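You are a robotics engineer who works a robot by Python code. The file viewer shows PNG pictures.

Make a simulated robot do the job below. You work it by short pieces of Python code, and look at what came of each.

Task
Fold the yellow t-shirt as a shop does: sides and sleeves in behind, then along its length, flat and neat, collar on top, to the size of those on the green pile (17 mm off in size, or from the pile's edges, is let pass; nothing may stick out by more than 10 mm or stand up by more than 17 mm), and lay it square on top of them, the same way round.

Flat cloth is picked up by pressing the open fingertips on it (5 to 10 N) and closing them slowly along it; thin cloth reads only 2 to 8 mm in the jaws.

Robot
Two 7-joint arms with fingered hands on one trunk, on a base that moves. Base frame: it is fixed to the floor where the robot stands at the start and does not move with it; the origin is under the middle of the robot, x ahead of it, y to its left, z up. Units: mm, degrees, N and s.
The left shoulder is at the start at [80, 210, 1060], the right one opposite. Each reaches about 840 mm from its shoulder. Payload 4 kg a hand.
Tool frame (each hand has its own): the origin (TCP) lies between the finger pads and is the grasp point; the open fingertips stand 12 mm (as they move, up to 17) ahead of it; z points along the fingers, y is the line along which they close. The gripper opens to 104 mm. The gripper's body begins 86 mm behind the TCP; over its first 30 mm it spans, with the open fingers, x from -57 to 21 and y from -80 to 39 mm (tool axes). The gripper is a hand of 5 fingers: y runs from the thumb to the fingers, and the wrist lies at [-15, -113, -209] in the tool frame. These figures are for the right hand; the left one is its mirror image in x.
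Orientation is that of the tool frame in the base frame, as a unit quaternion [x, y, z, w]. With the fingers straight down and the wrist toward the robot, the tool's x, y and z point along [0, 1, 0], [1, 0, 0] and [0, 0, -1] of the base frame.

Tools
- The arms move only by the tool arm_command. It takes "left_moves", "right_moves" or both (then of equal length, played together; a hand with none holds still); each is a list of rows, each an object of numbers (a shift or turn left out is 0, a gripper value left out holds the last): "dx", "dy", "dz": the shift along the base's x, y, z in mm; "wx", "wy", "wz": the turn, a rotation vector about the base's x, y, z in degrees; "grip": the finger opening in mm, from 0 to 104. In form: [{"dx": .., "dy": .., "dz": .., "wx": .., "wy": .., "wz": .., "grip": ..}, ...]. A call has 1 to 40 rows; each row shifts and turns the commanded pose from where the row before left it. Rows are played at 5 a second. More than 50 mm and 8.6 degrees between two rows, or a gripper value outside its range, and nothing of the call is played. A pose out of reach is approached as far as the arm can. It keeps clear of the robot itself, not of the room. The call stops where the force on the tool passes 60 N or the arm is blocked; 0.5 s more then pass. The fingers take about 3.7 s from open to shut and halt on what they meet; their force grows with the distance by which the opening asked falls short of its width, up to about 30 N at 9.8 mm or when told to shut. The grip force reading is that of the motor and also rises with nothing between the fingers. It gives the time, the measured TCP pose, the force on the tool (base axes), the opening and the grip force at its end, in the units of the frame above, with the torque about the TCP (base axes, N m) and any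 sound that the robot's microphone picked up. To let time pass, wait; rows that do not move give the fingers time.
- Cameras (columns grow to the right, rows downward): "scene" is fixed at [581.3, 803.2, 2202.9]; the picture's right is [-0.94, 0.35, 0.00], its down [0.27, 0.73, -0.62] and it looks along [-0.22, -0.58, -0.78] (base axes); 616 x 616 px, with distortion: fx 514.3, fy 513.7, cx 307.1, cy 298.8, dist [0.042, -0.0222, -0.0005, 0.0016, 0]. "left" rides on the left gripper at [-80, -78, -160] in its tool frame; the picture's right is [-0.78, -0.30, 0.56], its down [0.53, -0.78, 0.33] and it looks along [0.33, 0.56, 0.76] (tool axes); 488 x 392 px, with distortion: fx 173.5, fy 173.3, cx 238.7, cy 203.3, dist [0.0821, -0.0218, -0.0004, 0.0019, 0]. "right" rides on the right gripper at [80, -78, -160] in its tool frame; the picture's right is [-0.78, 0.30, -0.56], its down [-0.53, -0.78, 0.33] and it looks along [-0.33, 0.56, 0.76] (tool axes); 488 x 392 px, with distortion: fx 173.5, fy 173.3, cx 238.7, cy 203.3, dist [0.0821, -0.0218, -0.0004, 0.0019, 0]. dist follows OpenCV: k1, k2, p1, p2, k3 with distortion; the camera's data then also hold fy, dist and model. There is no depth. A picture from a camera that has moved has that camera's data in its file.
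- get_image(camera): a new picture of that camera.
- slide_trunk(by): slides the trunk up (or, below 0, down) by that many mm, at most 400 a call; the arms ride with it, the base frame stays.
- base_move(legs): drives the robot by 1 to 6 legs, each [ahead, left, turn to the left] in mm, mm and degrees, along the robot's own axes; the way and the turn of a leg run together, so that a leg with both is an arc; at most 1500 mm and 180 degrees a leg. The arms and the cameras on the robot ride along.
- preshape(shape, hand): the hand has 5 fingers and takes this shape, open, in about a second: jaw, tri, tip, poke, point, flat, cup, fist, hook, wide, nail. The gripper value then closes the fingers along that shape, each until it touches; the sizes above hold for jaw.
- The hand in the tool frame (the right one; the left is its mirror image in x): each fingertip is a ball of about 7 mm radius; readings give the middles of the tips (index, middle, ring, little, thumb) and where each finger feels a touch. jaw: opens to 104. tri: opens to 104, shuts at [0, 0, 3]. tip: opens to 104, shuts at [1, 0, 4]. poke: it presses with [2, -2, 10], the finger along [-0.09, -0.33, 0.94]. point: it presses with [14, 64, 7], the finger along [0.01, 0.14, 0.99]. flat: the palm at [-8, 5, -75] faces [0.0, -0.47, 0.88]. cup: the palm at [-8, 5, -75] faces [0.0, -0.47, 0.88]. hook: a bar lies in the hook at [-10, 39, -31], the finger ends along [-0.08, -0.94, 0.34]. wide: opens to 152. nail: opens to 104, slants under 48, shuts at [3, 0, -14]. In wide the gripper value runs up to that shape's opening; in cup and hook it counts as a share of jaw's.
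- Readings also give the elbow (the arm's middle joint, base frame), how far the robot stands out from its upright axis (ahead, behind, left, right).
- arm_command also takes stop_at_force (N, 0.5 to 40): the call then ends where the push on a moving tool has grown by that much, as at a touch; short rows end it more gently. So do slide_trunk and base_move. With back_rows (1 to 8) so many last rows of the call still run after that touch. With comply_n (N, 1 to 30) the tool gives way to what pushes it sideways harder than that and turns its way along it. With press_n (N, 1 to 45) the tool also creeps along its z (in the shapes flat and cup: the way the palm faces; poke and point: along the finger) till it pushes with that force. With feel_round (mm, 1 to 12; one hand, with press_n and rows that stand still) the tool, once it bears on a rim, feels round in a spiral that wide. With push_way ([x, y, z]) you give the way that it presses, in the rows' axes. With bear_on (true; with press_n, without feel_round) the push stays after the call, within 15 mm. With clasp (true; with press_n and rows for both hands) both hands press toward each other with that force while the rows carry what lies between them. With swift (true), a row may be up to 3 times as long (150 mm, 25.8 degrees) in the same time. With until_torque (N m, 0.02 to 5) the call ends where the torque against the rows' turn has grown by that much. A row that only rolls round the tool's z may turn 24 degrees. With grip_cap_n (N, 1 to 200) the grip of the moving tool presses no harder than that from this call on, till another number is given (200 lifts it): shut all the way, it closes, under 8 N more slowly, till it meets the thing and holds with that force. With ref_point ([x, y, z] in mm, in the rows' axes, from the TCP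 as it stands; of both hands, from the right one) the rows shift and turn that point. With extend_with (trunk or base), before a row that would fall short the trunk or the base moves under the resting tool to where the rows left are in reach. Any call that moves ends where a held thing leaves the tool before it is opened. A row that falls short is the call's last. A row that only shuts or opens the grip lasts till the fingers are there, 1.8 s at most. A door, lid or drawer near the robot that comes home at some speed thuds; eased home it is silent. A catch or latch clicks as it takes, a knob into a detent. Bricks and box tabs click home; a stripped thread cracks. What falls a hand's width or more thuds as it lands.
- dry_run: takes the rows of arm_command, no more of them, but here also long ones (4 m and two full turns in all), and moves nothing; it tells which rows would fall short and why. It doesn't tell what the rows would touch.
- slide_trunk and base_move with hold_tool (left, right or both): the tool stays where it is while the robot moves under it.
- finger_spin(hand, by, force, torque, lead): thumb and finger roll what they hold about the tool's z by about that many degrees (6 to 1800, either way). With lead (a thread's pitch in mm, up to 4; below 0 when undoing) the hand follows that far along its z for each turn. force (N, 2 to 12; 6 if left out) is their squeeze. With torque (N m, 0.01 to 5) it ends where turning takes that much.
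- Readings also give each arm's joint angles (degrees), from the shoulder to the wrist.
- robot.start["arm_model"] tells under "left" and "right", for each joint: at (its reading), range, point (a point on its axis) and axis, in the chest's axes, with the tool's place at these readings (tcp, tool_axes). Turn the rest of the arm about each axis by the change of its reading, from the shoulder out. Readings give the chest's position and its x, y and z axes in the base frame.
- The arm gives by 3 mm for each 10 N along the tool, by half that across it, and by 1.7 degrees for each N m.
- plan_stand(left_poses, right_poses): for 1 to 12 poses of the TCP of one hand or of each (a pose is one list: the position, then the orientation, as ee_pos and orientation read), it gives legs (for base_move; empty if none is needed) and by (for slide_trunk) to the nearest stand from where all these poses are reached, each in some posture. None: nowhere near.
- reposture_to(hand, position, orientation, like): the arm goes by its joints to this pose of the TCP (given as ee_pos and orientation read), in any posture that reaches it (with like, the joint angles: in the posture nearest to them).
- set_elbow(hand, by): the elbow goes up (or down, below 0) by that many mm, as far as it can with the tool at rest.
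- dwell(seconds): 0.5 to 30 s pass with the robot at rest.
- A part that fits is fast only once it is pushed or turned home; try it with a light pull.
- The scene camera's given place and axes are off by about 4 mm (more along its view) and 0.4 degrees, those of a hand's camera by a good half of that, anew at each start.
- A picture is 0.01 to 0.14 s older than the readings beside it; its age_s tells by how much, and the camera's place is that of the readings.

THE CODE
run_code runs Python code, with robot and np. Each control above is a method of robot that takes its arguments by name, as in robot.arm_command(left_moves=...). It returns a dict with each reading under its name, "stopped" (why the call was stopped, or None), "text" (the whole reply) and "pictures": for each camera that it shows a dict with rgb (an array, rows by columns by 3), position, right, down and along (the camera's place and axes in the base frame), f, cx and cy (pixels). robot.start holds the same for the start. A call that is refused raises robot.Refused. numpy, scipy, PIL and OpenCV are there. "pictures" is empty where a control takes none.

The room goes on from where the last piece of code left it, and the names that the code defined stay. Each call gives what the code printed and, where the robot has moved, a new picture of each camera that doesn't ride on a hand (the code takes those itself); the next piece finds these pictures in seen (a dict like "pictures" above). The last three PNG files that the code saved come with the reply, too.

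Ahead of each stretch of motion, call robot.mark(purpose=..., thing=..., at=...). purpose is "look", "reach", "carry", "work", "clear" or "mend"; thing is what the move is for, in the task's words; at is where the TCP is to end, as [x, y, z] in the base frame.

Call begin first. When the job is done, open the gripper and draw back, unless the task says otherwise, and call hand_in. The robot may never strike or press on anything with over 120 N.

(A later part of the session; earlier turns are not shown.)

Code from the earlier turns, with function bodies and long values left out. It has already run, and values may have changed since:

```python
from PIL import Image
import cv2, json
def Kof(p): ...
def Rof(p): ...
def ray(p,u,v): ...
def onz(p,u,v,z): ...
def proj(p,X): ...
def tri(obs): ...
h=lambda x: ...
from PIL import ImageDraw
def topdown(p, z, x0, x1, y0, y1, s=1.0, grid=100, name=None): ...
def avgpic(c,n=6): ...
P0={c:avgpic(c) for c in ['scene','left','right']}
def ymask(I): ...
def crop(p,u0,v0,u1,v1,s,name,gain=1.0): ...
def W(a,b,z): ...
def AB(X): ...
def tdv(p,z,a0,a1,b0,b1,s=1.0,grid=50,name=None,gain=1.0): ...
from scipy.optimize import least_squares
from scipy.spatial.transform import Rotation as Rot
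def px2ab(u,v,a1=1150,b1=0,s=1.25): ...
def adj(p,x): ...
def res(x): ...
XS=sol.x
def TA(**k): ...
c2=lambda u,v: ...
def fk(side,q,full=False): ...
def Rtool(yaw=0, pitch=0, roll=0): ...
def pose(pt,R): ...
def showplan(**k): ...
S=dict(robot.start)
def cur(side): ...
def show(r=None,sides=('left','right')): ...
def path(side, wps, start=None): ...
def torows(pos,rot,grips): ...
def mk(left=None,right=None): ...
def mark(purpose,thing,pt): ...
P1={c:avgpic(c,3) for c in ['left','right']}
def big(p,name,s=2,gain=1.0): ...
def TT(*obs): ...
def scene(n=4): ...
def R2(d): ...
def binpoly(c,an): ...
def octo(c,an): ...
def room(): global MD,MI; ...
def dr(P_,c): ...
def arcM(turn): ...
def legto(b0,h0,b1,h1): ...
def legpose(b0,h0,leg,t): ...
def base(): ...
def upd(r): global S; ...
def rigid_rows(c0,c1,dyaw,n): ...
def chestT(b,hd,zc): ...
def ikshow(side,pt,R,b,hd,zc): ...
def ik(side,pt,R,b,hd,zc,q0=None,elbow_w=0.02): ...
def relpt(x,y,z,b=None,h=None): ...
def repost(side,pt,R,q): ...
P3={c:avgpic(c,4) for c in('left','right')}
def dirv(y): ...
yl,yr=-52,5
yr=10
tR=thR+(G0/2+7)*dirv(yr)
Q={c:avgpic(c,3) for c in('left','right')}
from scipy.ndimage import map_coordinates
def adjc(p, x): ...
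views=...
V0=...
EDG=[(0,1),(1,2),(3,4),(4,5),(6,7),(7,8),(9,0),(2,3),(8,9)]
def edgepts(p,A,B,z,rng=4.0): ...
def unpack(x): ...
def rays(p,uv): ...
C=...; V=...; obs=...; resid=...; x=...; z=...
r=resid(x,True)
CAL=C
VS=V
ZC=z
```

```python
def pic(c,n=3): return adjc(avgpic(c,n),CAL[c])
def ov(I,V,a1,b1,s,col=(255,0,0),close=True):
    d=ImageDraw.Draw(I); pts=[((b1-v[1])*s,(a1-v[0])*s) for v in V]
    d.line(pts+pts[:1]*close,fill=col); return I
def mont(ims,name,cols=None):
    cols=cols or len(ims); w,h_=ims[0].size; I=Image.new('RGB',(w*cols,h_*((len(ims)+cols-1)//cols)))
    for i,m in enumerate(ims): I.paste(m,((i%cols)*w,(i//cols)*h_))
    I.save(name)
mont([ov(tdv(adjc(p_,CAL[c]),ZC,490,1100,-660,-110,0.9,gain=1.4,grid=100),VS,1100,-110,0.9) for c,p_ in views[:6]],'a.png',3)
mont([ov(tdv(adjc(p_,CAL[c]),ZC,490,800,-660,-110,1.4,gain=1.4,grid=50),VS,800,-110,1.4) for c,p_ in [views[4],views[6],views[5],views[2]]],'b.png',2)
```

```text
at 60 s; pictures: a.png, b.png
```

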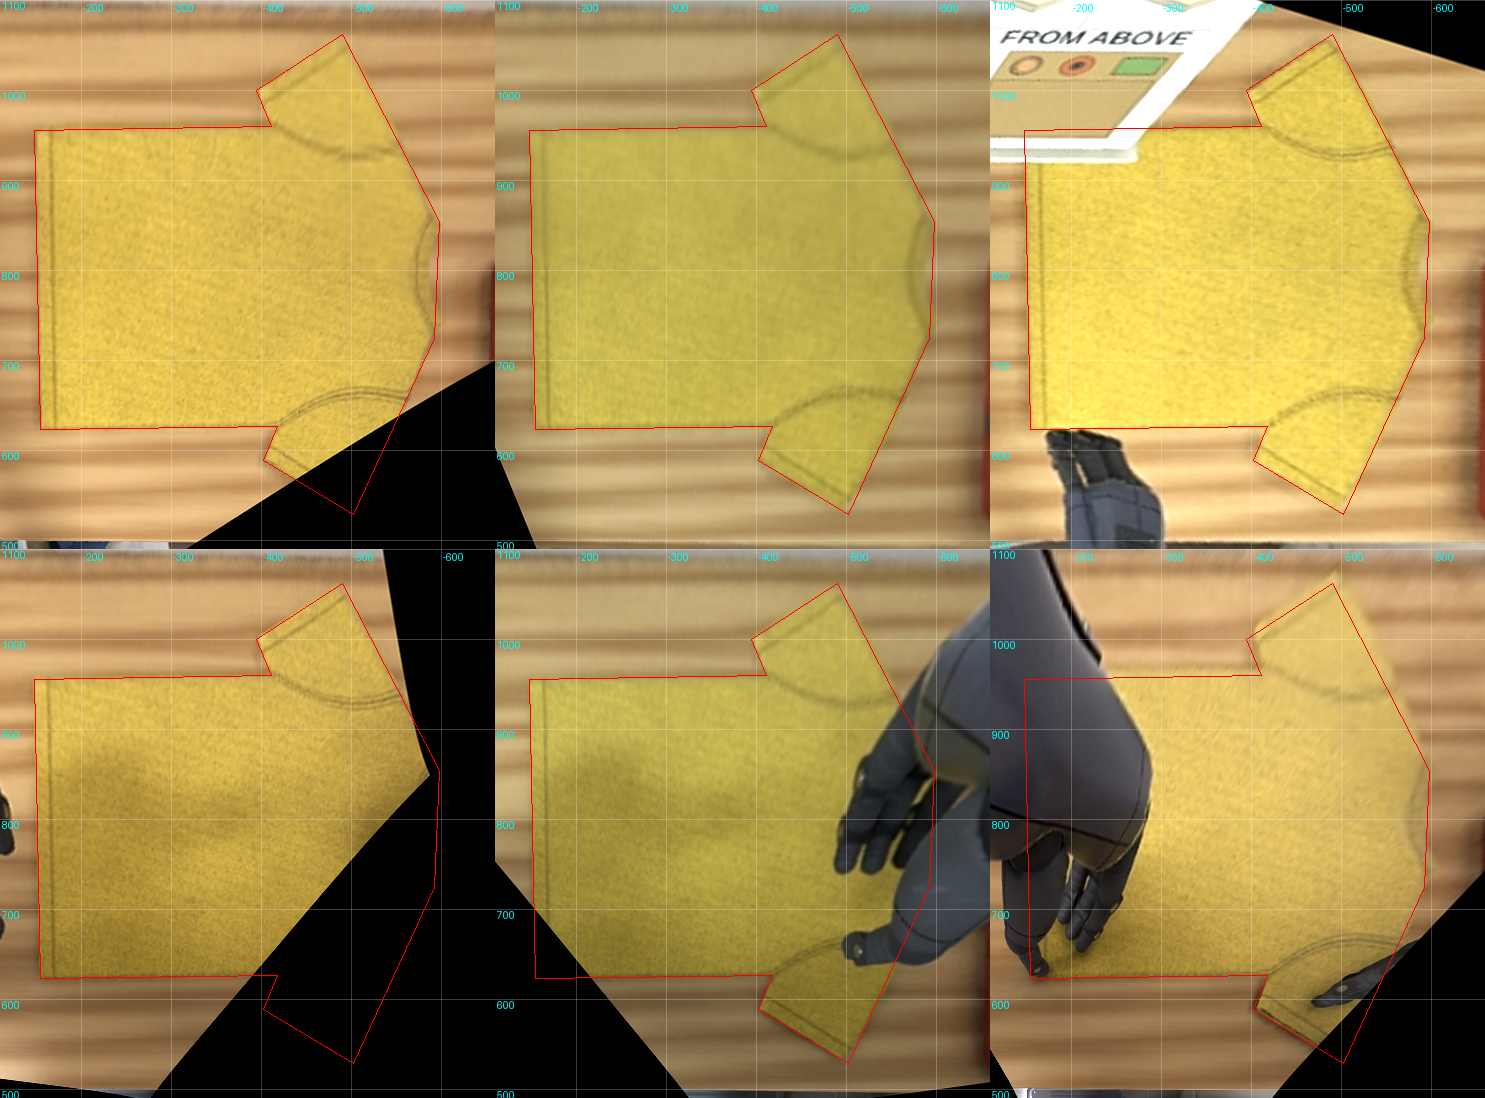

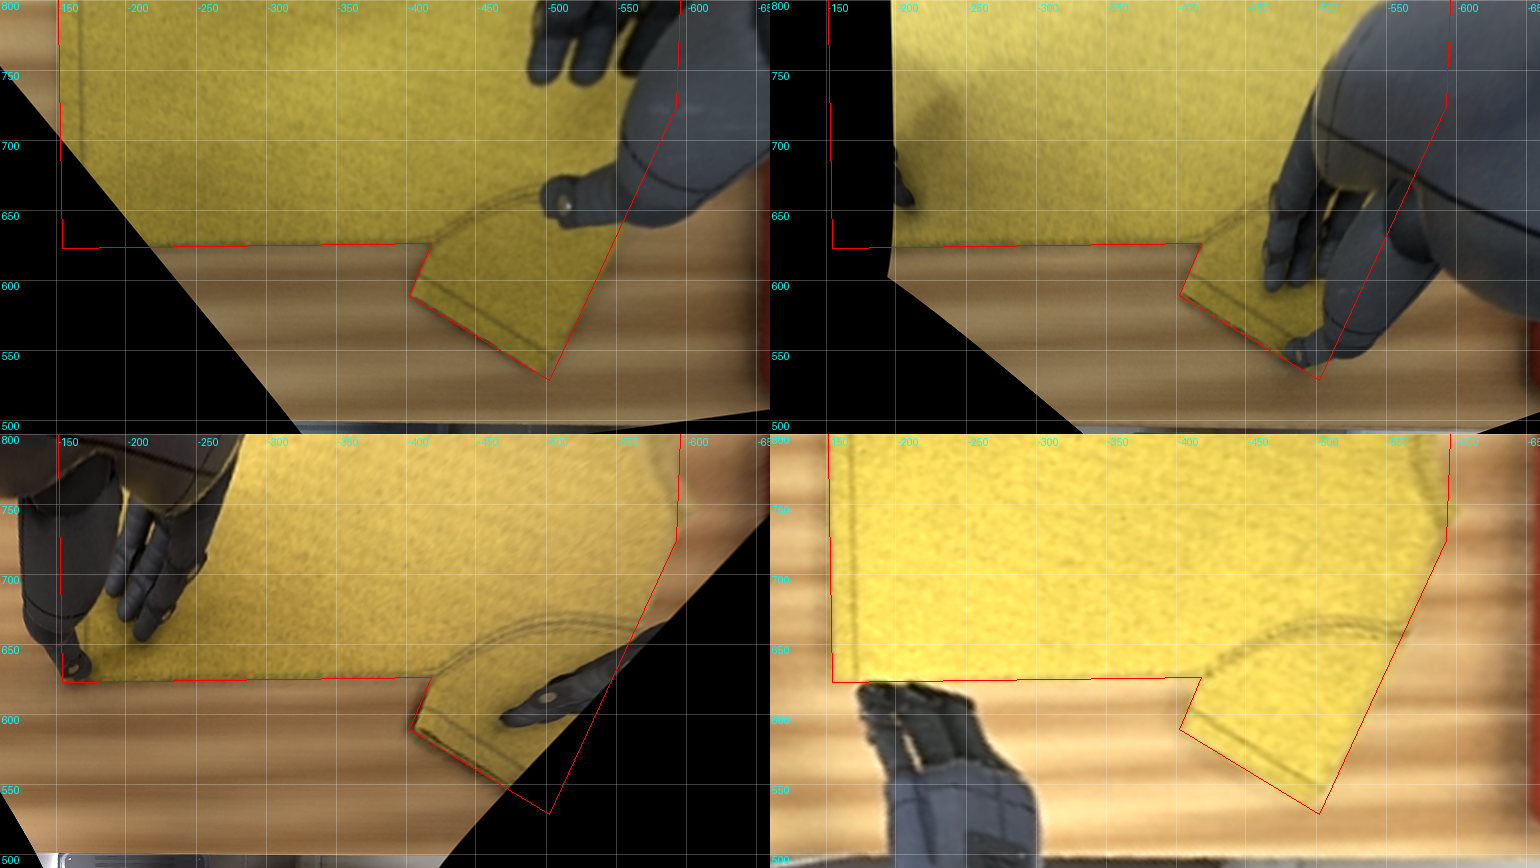

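```python
def edgepts(p,A,B,z,rng=3.0):
    F=ymask(p['rgb']); F=cv2.GaussianBlur(F,(0,0),0.7); rgb=p['rgb'].astype(float)
    L=np.linalg.norm(B-A); out=[]
    for t in np.arange(8,L-8,4.0):
        X=A+(B-A)*t/L; e=(B-A)/L; n=np.array([-e[1],e[0]])
        u=proj(p,[W(*X,z),W(*(X+e),z),W(*(X+n),z)])
        if u.min()<6 or u[:,0].max()>F.shape[1]-7 or u[:,1].max()>F.shape[0]-7: continue
        tv=u[1]-u[0]; tv/=np.linalg.norm(tv); nv=np.array([-tv[1],tv[0]]); nv*=np.sign(nv@(u[2]-u[0]))
        s=np.arange(-rng-2,rng+2.01,0.25); pts=u[0]+s[:,None]*nv
        f=map_coordinates(F,[pts[:,1],pts[:,0]],order=1)
        a_,b_=f[:6].mean(),f[-6:].mean()
        if abs(a_-b_)<0.12: continue
        wood=pts[-3] if a_>b_ else pts[2]; c=rgb[int(round(wood[1])),int(round(wood[0]))]
        if not(c[0]>c[1]*1.06 and c[1]>c[2]*1.12): continue
        m=(a_+b_)/2; i=np.where(np.diff(np.sign(f-m))!=0)[0]
        if len(i)!=1: continue
        i=i[0]; ss=s[i]+0.25*(m-f[i])/(f[i+1]-f[i]); out.append(u[0]+ss*nv)
    return np.array(out).reshape(-1,2)
V0=np.array([[622,-155],[953,-149],[958,-412],[998,-395],[1058,-490],[938,-556],[858,-590],[724,-592],[655,-562],[530,-500],[588,-402],[626,-418]],float)
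EDG=[(0,1),(1,2),(2,3),(3,4),(4,5),(5,6),(7,8),(8,9),(9,10),(10,11),(11,0)]
x=np.r_[x[:18],826,V0.ravel()]
for it in range(4):
    C,z,V=unpack(x); obs=[]
    for vi,(c,p_) in enumerate(views):
        q=adjc(p_,C[c])
        for (i,j) in EDG:
            e=edgepts(q,V[i],V[j],z,rng=3 if it<2 else 2)
            if len(e)>2: obs.append((vi,i,j,rays(p_,e)))
    def resid(x,det=False):
        C,z,V=unpack(x); r=[]; qs=[adjc(p_,C[c]) for c,p_ in views]
        for vi,i,j,d in obs:
            q=qs[vi]; R=Rof(q); A=R@(W(*V[i],z)-q['position']); B=R@(W(*V[j],z)-q['position'])
            n=np.cross(A,B); n/=np.linalg.norm(n[:2]); r.append((d@n)*q['f']/np.sqrt(max(len(d),4)/4)/0.5)
        if det: return r
        return np.r_[np.concatenate(r),C['left'][:3]/2.5,C['left'][3:]/.3,C['right'][:3]/2.5,C['right'][3:]/.3,C['scene'][:3]/5,C['scene'][3:]/.5,(z-826)/4,(V-V0).ravel()/15]
    s=least_squares(resid,x,loss='soft_l1',f_scale=2.0); x=s.x
    C,z,V=unpack(x); print(it,len(obs),round(s.cost,1),round(z,1),{k:v.round(2).tolist() for k,v in C.items()})
print(V.round(1).tolist())
r=resid(x,True)
for vi in range(len(views)): print(vi,[(o[1],round(float(np.mean(rr)*0.5*np.sqrt(max(len(rr),4)/4)),2)) for o,rr in zip(obs,r) if o[0]==vi])
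CAL=C; VS=V; ZC=z
mont([tdv(adjc(P0['right'],CAL['right']),zz,820,1120,-990,-670,1.6,gain=1.9) for zz in (850,860,870)]+[tdv(adjc(P0['scene'],CAL['scene']),zz,820,1120,-990,-670,1.6,gain=1.5) for zz in (850,860,870)],'a.png',3)
mont([tdv(adjc(Q['right'],CAL['right']),zz,820,1120,-990,-670,1.6,gain=1.5) for zz in (850,860,870)]+[tdv(adjc(Q['left'],CAL['left']),zz,820,1120,-990,-670,1.6,gain=1.5) for zz in (850,860,870)],'b.png',3)
```

```text
0 69 75.3 824.8 {'left': [-0.96, -2.93, 3.77, -0.32, -0.14, -0.1], 'right': [6.14, -1.32, 2.78, -0.07, -0.23, -0.13], 'scene': [2.59, -1.46, -6.8, 0.45, 0.14, -0.39]}
1 70 79.1 824.8 {'left': [-1.07, -3.02, 3.92, -0.34, -0.13, -0.13], 'right': [6.31, -1.61, 2.77, -0.06, -0.24, -0.17], 'scene': [2.64, -1.5, -6.59, 0.46, 0.12, -0.43]}
2 73 70.9 825.0 {'left': [-0.95, -2.96, 3.82, -0.32, -0.15, -0.1], 'right': [6.37, -1.88, 2.58, -0.1, -0.26, -0.18], 'scene': [1.93, -1.68, -5.03, 0.45, 0.13, -0.43]}
3 73 71.6 824.9 {'left': [-0.97, -2.96, 3.83, -0.32, -0.15, -0.09], 'right': [6.38, -1.89, 2.58, -0.1, -0.26, -0.17], 'scene': [1.89, -1.69, -4.99, 0.45, 0.13, -0.43]}
[[623.1, -155.2], [954.9, -148.8], [961.0, -414.5], [1000.2, -392.6], [1061.5, -488.1], [951.9, -552.9], [858.7, -591.7], [724.7, -590.1], [633.2, -556.8], [531.7, -499.8], [590.3, -403.3], [627.5, -419.7]]
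0 [(0, 0.64), (1, 0.24), (2, -0.02), (3, 0.48), (4, 0.11), (5, 0.21), (7, -0.08), (9, 0.15), (10, 0.56), (11, -0.11)]
1 [(0, -0.01), (1, 0.18), (2, 0.19), (3, 0.13), (4, 0.0), (5, 0.07), (7, 0.04), (8, 0.09), (9, -0.2), (10, 0.08), (11, -0.17)]
2 [(0, -0.15), (1, -0.31), (2, -0.21), (3, 0.49), (4, 0.01), (5, -0.08), (7, 0.14), (8, 0.18), (9, 0.24), (10, 0.12), (11, -0.09)]
3 [(0, -0.01), (1, 0.12), (2, -0.28), (3, -0.21), (4, 0.28), (11, 0.17)]
4 [(0, -0.22), (1, 0.02), (2, 0.42), (3, 0.06), (4, -0.22), (5, -0.0), (8, -0.41), (9, 0.06), (10, 0.08), (11, -0.16)]
5 [(1, -0.06), (3, -0.61), (4, -0.55), (5, -0.16), (7, 0.06), (9, 0.01), (10, -0.51), (11, 0.08)]
6 [(1, 0.04), (2, 0.07), (3, -0.62), (4, -0.07), (5, -0.05), (9, 0.07), (10, -0.37), (11, 0.21)]
7 [(1, 0.11), (3, -0.78), (4, -0.21), (5, 0.18), (7, 0.02), (8, 0.23), (9, -0.9), (10, 0.39), (11, -0.52)]
at 60 s; pictures: a.png, b.png
```

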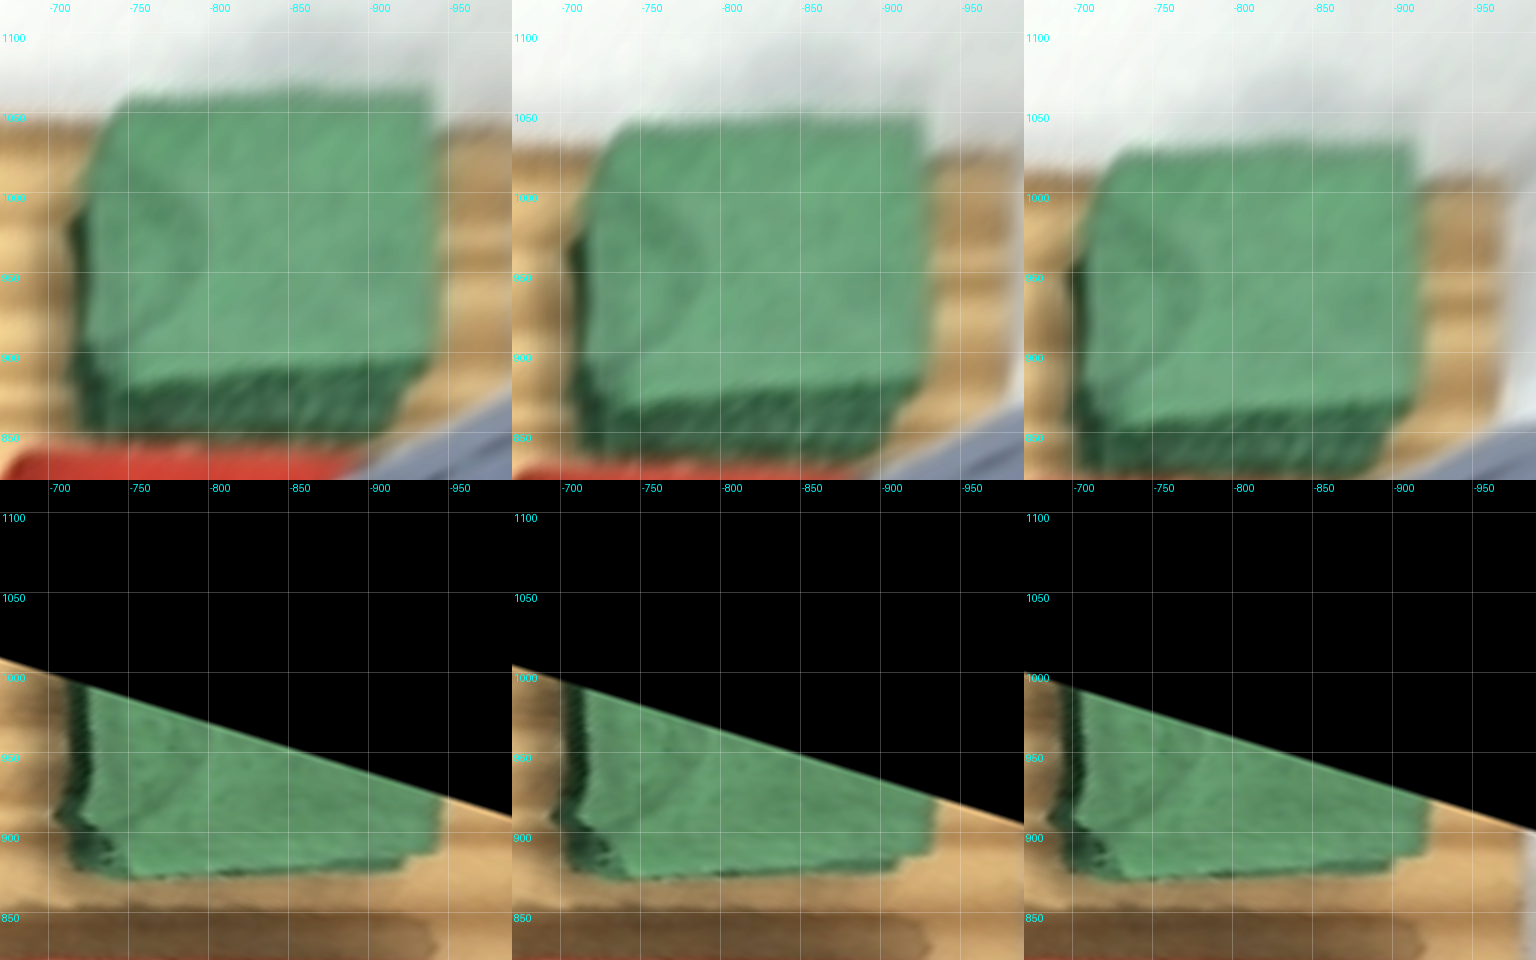

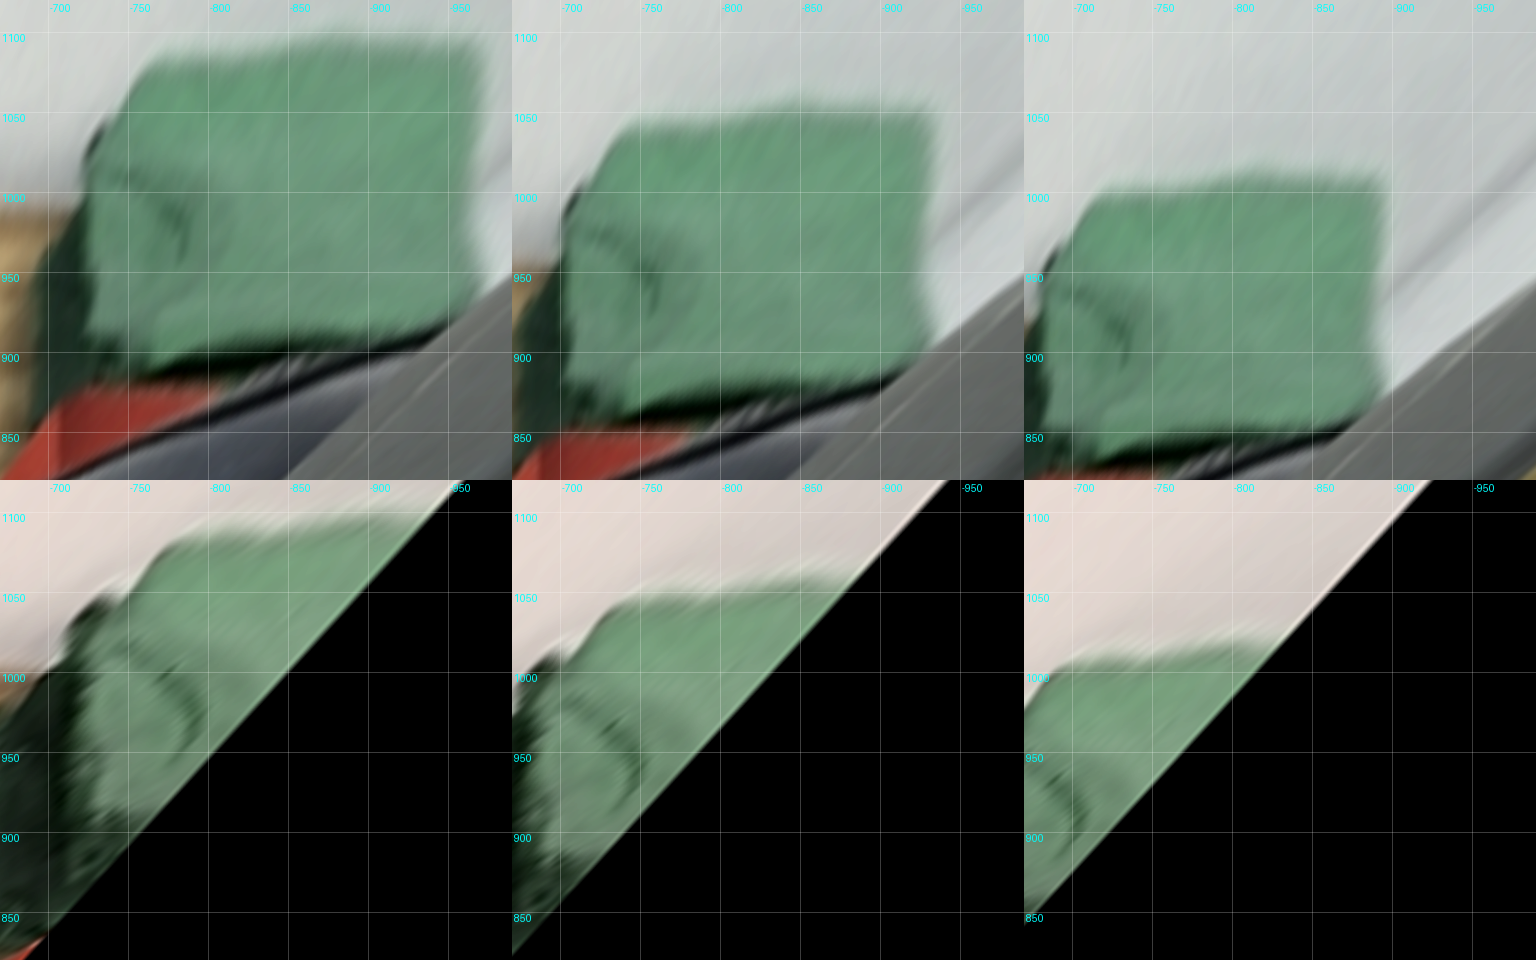

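```python
def closerows(yaw,g0,share=0.5,gend=4):
    gs=list(np.arange(g0-4.5,13,-4.5)); rows=[{},{}]; gp=g0
    for g in gs:
        d=W(*(dirv(yaw)*share*(gp-g))); rows.append(dict(dx=float(d[0]),dy=float(d[1]),grip=float(g))); gp=g
    d=W(*(dirv(yaw)*share*(gp-gend)/2))
    rows+= [dict(dx=float(d[0]),dy=float(d[1]),grip=0.),dict(dx=float(d[0]),dy=float(d[1])),{},{},{}]
    return rows
def look(names=('a.png','b.png'),box=(150,140,330,320),s=5,gain=(1.5,1.7)):
    global Q
    Q={c:pic(c,3) for c in('left','right')}
    for c,n,g in zip(('left','right'),names,gain):
        if box: crop(Q[c],*box,s,n,g)
        else: big(Q[c],n,2,g)
def tips():
    for s in('left','right'): print(s,S[s+'_fingertips'],S.get(s+'_touch'))
mark('reach','yellow t-shirt',cur('right')[0]+15*dirv(yr))
show(robot.arm_command(left_moves=closerows(yl,34),right_moves=closerows(yr,34),press_n=7)); tips()
look()
```

```text
stopped: None t 62.5
left tcp [ 652.8 -199.5  831.4] z_ax [ 0.01 -0.02 -1.  ] y_ax [ 0.61 -0.79  0.02] F [-1.1  0.2  6.2] open 5.0 gf 29.4 elbow [ 451.  163. 1088.] q [68.7, 66.1, -118.3, 117.0, 49.1, -40.4, 9.8]
right tcp [ 585.4 -474.7  832.2] z_ax [ 0.02  0.01 -1.  ] y_ax [0.98 0.18 0.03] F [-0.7  1.3  7.6] open 6.1 gf 29.7 elbow [ 395. -799. 1088.] q [80.1, 65.0, -142.7, 134.3, -4.0, -63.2, 76.5]
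base [ 281. -313.] -0.1 chest z 1200.7
left [[-14.7, 8.6, 2.5], [10.2, 7.2, 2.1], [26.8, 5.8, 2.2], [42.1, 7.9, -11.9], [-3.8, 6.3, -3.3]] None
right [[1.6, 13.4, 3.8], [-11.7, 6.0, 1.9], [-27.7, 5.6, -0.4], [-41.7, 6.8, -12.2], [0.1, 2.0, -1.2]] None
at 63 s; pictures: scene, a.png, b.png
```

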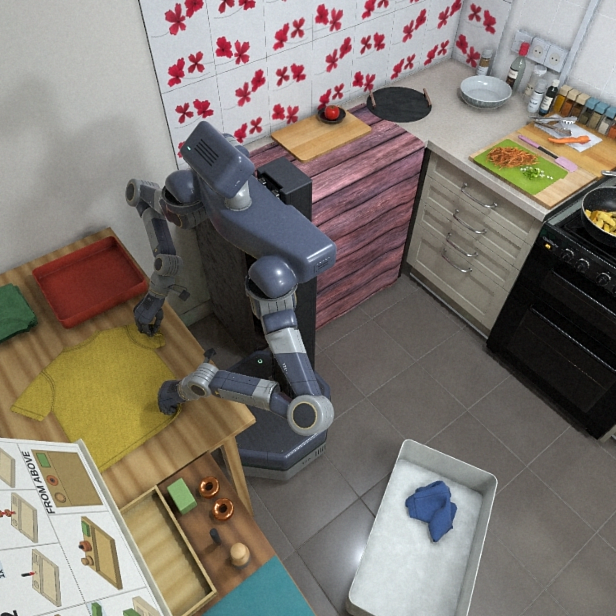

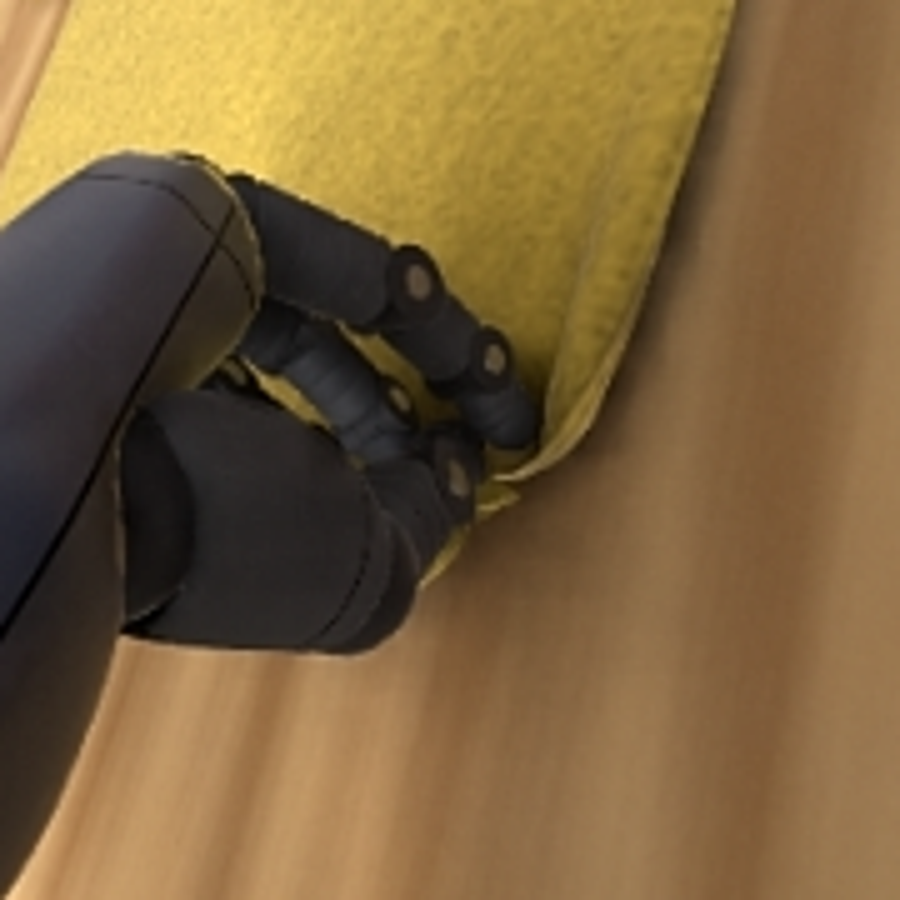

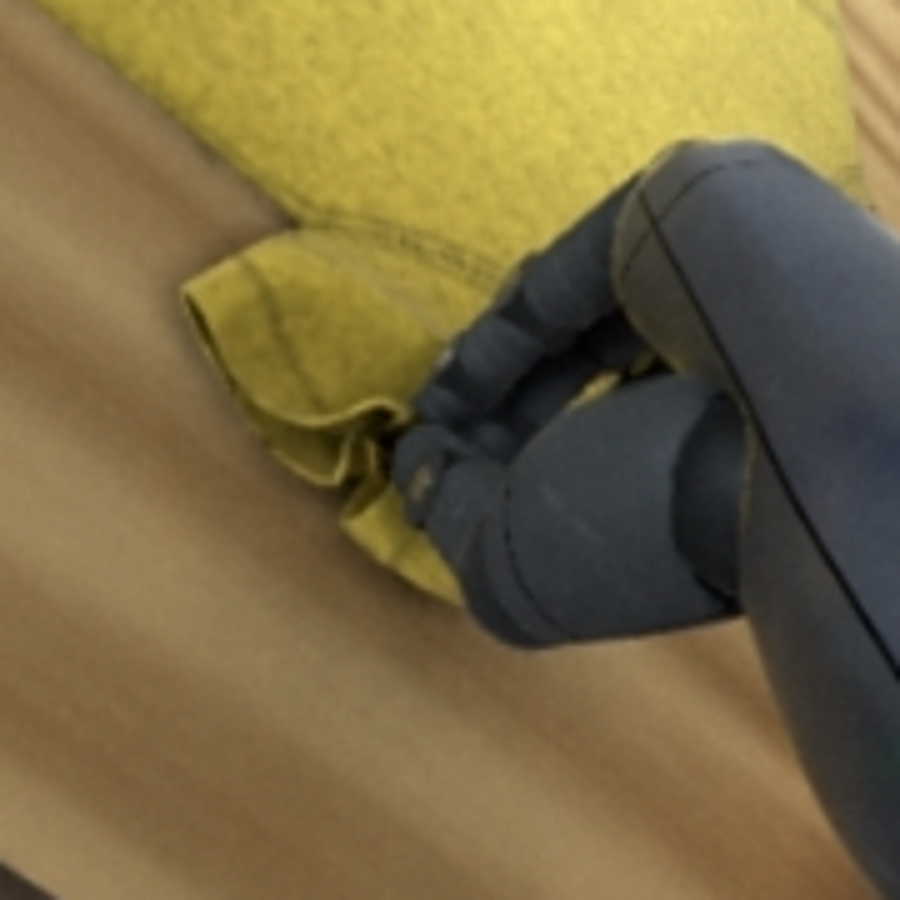

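```python
def arcpath(p0,p1,H,yaw0,yaw1,t0,t1,n,pitch=1,start=None):
    us=np.linspace(0,1,n+1); us=0.5*us+0.5*(3*us**2-2*us**3); ts=t0+(t1-t0)*us
    p0=np.array(p0,float);p1=np.array(p1,float)
    w=(1-np.cos(np.pi*ts))/2
    pos=p0+(p1-p0)*w[:,None]; pos[:,2]+=H*np.sin(np.pi*ts)
    rot=Rot.from_matrix(np.array([Rtool(yaw0+(yaw1-yaw0)*t,pitch) for t in ts]))
    if start is not None:
        e=start[0]-pos[0]; pos=pos+e*(1-us)[:,None]
        er=(Rot.from_matrix(start[1])*rot[0].inv()).as_rotvec(); rot=Rot.from_rotvec(er*(1-us)[:,None])*rot
    return pos,rot,[None]*(n+1)
def arcs(AL,AR,t0,t1,n):
    k={}
    for s,A in(('left',AL),('right',AR)):
        if A: k[s+'_moves']=torows(*arcpath(*A,t0,t1,n,start=cur(s)))
    for nme,rows in k.items(): print(nme,'max step',round(max(np.linalg.norm([r['dx'],r['dy'],r['dz']]) for r in rows),1),round(max(np.linalg.norm([r['wx'],r['wy'],r['wz']]) for r in rows),1))
    return k
AL=(cur('left')[0],(732,-199,843),44,-52,40); AR=(cur('right')[0],(808,-470,843),108,10,-10)
k=arcs(AL,AR,0,0.5,12)
d=robot.dry_run(**k)['text']; print(d[:200])
mark('work','yellow t-shirt',(808,-470,843))
show(robot.arm_command(**k)); look(box=None)
```

```text
left_moves max step 7.4 4.8
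right_moves max step 18.3 1.1
every row is in reach
left fingertips at the last pose, as now bent (base frame): [[734.0, 13.0, 873.0], [719.0, 31.0, 878.0], [717.0, 46.0, 878.0], [715.0, 61.0, 891.0], [728.0, 18.0, 882.0]]
right f
stopped: None t 67.2
left tcp [ 691. -199.  879.] z_ax [ 0.01  0.   -1.  ] y_ax [ 0.99 -0.1   0.01] F [-1.  -0.4 -2. ] open 0.0 gf 30.1 elbow [461.  87. 988.] q [57.8, 44.0, -100.3, 123.2, 14.5, -85.2, 54.0]
right tcp [ 696.6 -475.   942.3] z_ax [ 0.01 -0.01 -1.  ] y_ax [ 1.   -0.    0.01] F [ 0.4 -1.5  0.5] open 2.9 gf 30.0 elbow [ 493. -772. 1100.] q [57.8, 69.9, -94.7, 128.2, 36.2, -84.9, 68.1]
base [ 281. -313.] -0.1 chest z 1201.0
at 67 s; pictures: scene, a.png, b.png
```

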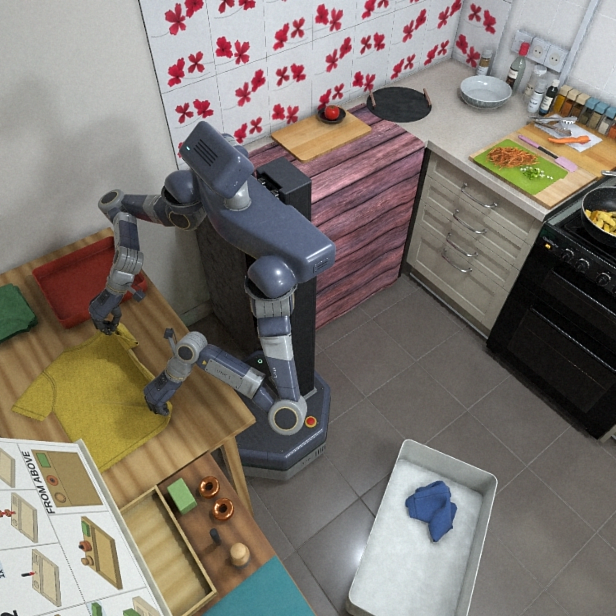

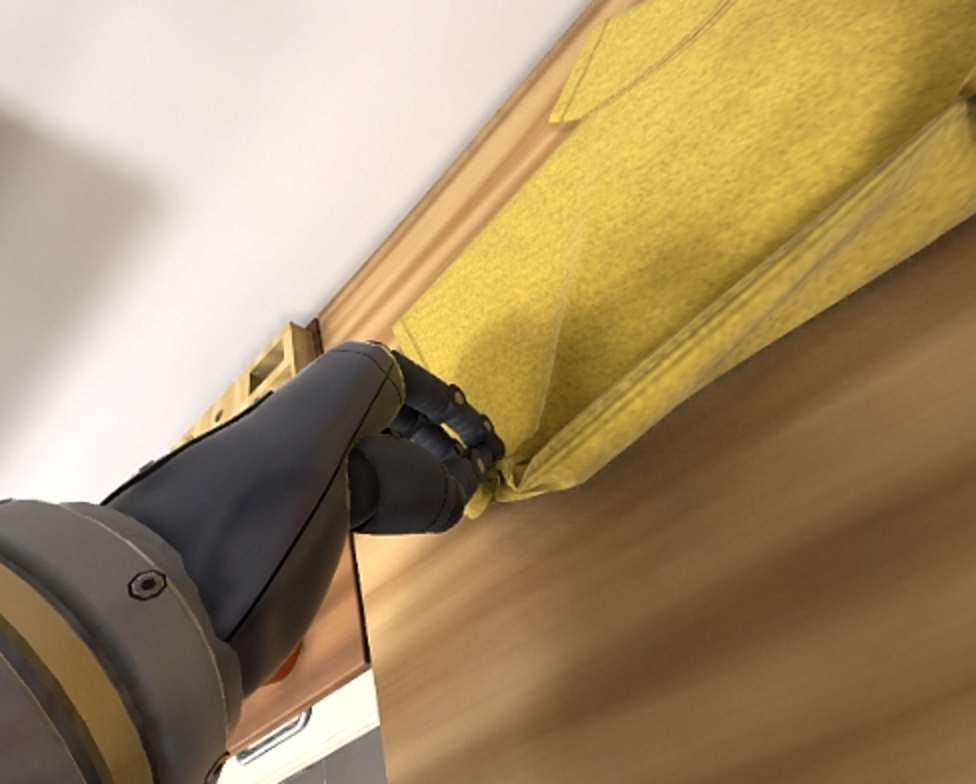

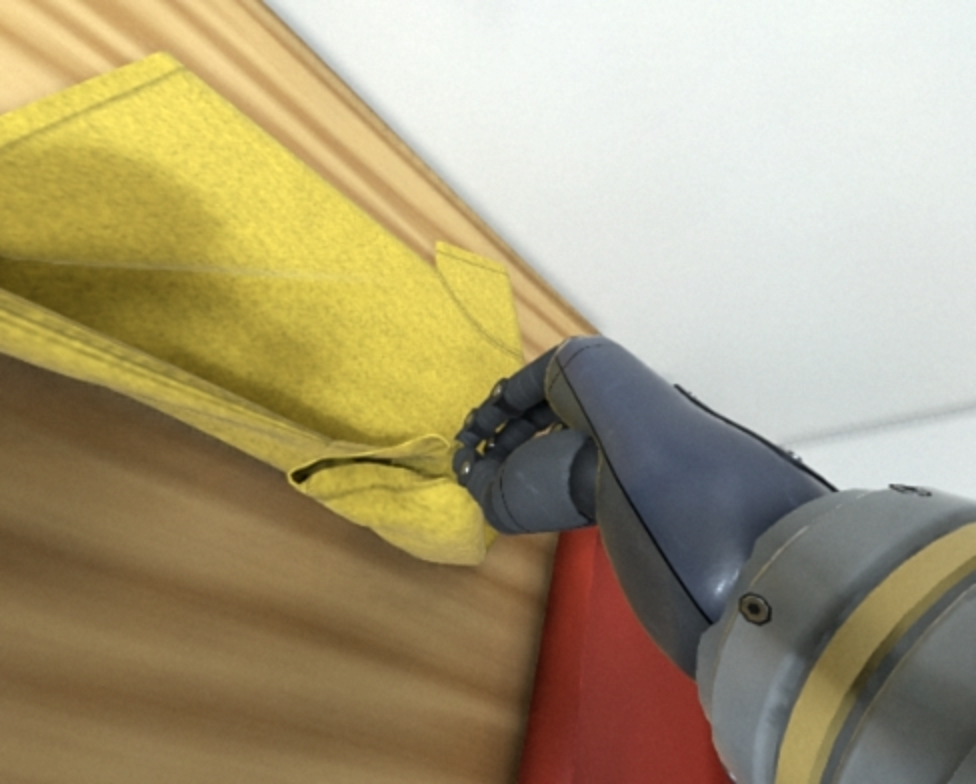

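```python
def tri_view(name='a.png',z=826,box=(580,1100,-660,-100),s=1.35,V=None,new=True):
    global Q
    if new: Q={c:pic(c,3) for c in('left','right','scene')}
    ims=[]
    for c,g in(('left',1.3),('right',1.4),('scene',1.15)):
        I=tdv(Q[c],z,*box,s,gain=g)
        if V is not None: ov(I,V,box[1],box[3],s)
        ims.append(I)
    mont(ims,name,2)
tri_view(V=VS)
```

```text
at 67 s; pictures: a.png
```

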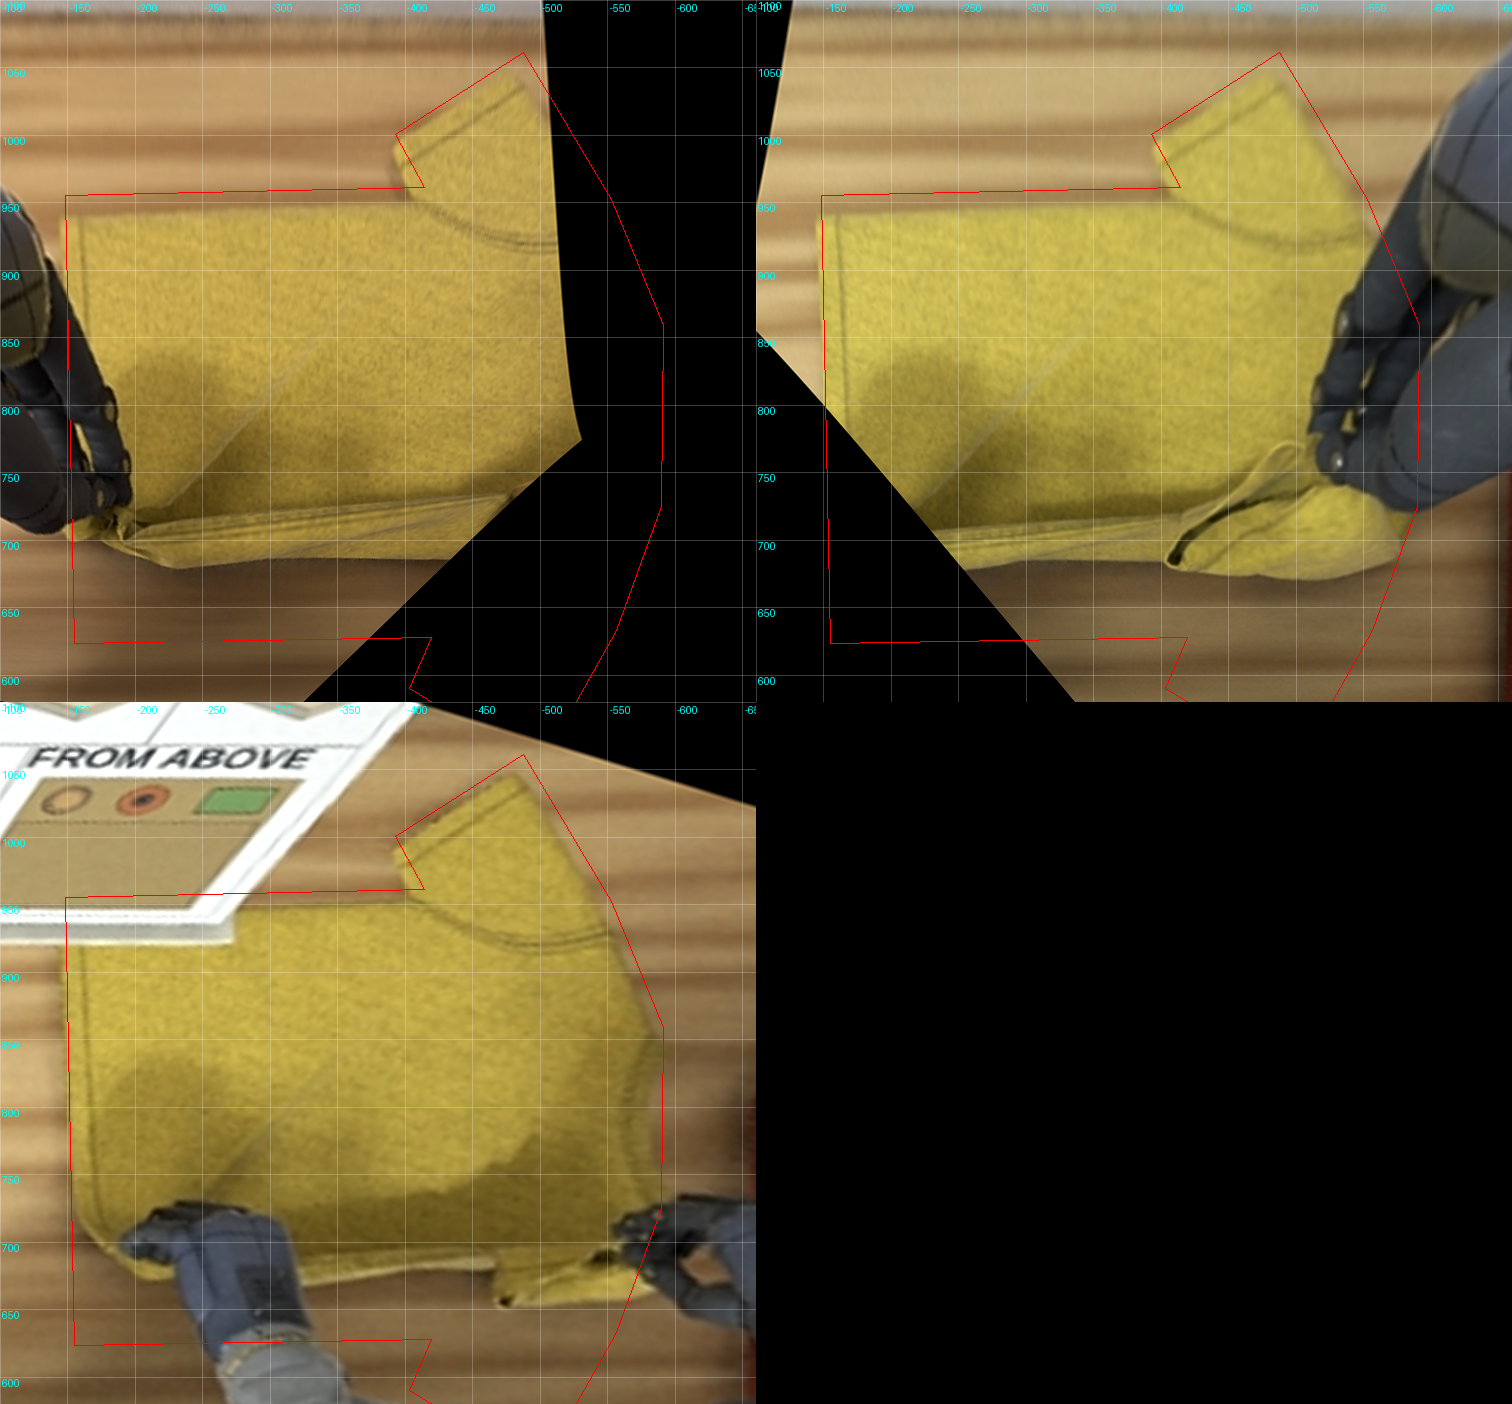

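```python
pl,pr=cur('left')[0],cur('right')[0]
eL=np.array([712,-196,843.]); eR=np.array([790,-469,844.])
AL=((2*pl[0]-eL[0],-200,843),eL,pl[2]-843,-50,38); AR=((2*pr[0]-eR[0],-478,844),eR,pr[2]-844,10,-10)
k=arcs(AL,AR,0.5,1,11)
d=robot.dry_run(**k)['text']; print(d[:200])
if d.startswith('every'):
    mark('work','yellow t-shirt',eR)
    show(robot.arm_command(**k)); tri_view('c.png'); big(Q['left'],'a.png',2,1.4); big(Q['right'],'b.png',2,1.5)
```

```text
left_moves max step 5.6 5.0
right_moves max step 17.1 1.1
every row is in reach
left fingertips at the last pose, as now bent (base frame): [[753.0, 34.0, 838.0], [730.0, 37.0, 842.0], [718.0, 47.0, 842.0], [706.0, 56.0, 855.0], [744.0, 34.0, 846.0]]
right f
stopped: None t 70.2
left tcp [ 711.9 -196.3  842.7] z_ax [ 0.01  0.01 -1.  ] y_ax [0.79 0.61 0.02] F [-0.1 -0.9  0.3] open 0.0 gf 30.7 elbow [490.   1. 949.] q [32.4, 33.0, -84.9, 106.7, -5.5, -109.8, 87.9]
right tcp [ 790.  -468.7  843.5] z_ax [ 0.02 -0.   -1.  ] y_ax [ 0.98 -0.17  0.02] F [-0.5 -0.7  0.6] open 2.9 gf 30.1 elbow [ 527. -727. 1057.] q [46.6, 60.6, -100.2, 101.6, 22.7, -74.3, 74.4]
base [ 281. -313.] -0.1 chest z 1201.3
at 70 s; pictures: scene, c.png, a.png, b.png
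```

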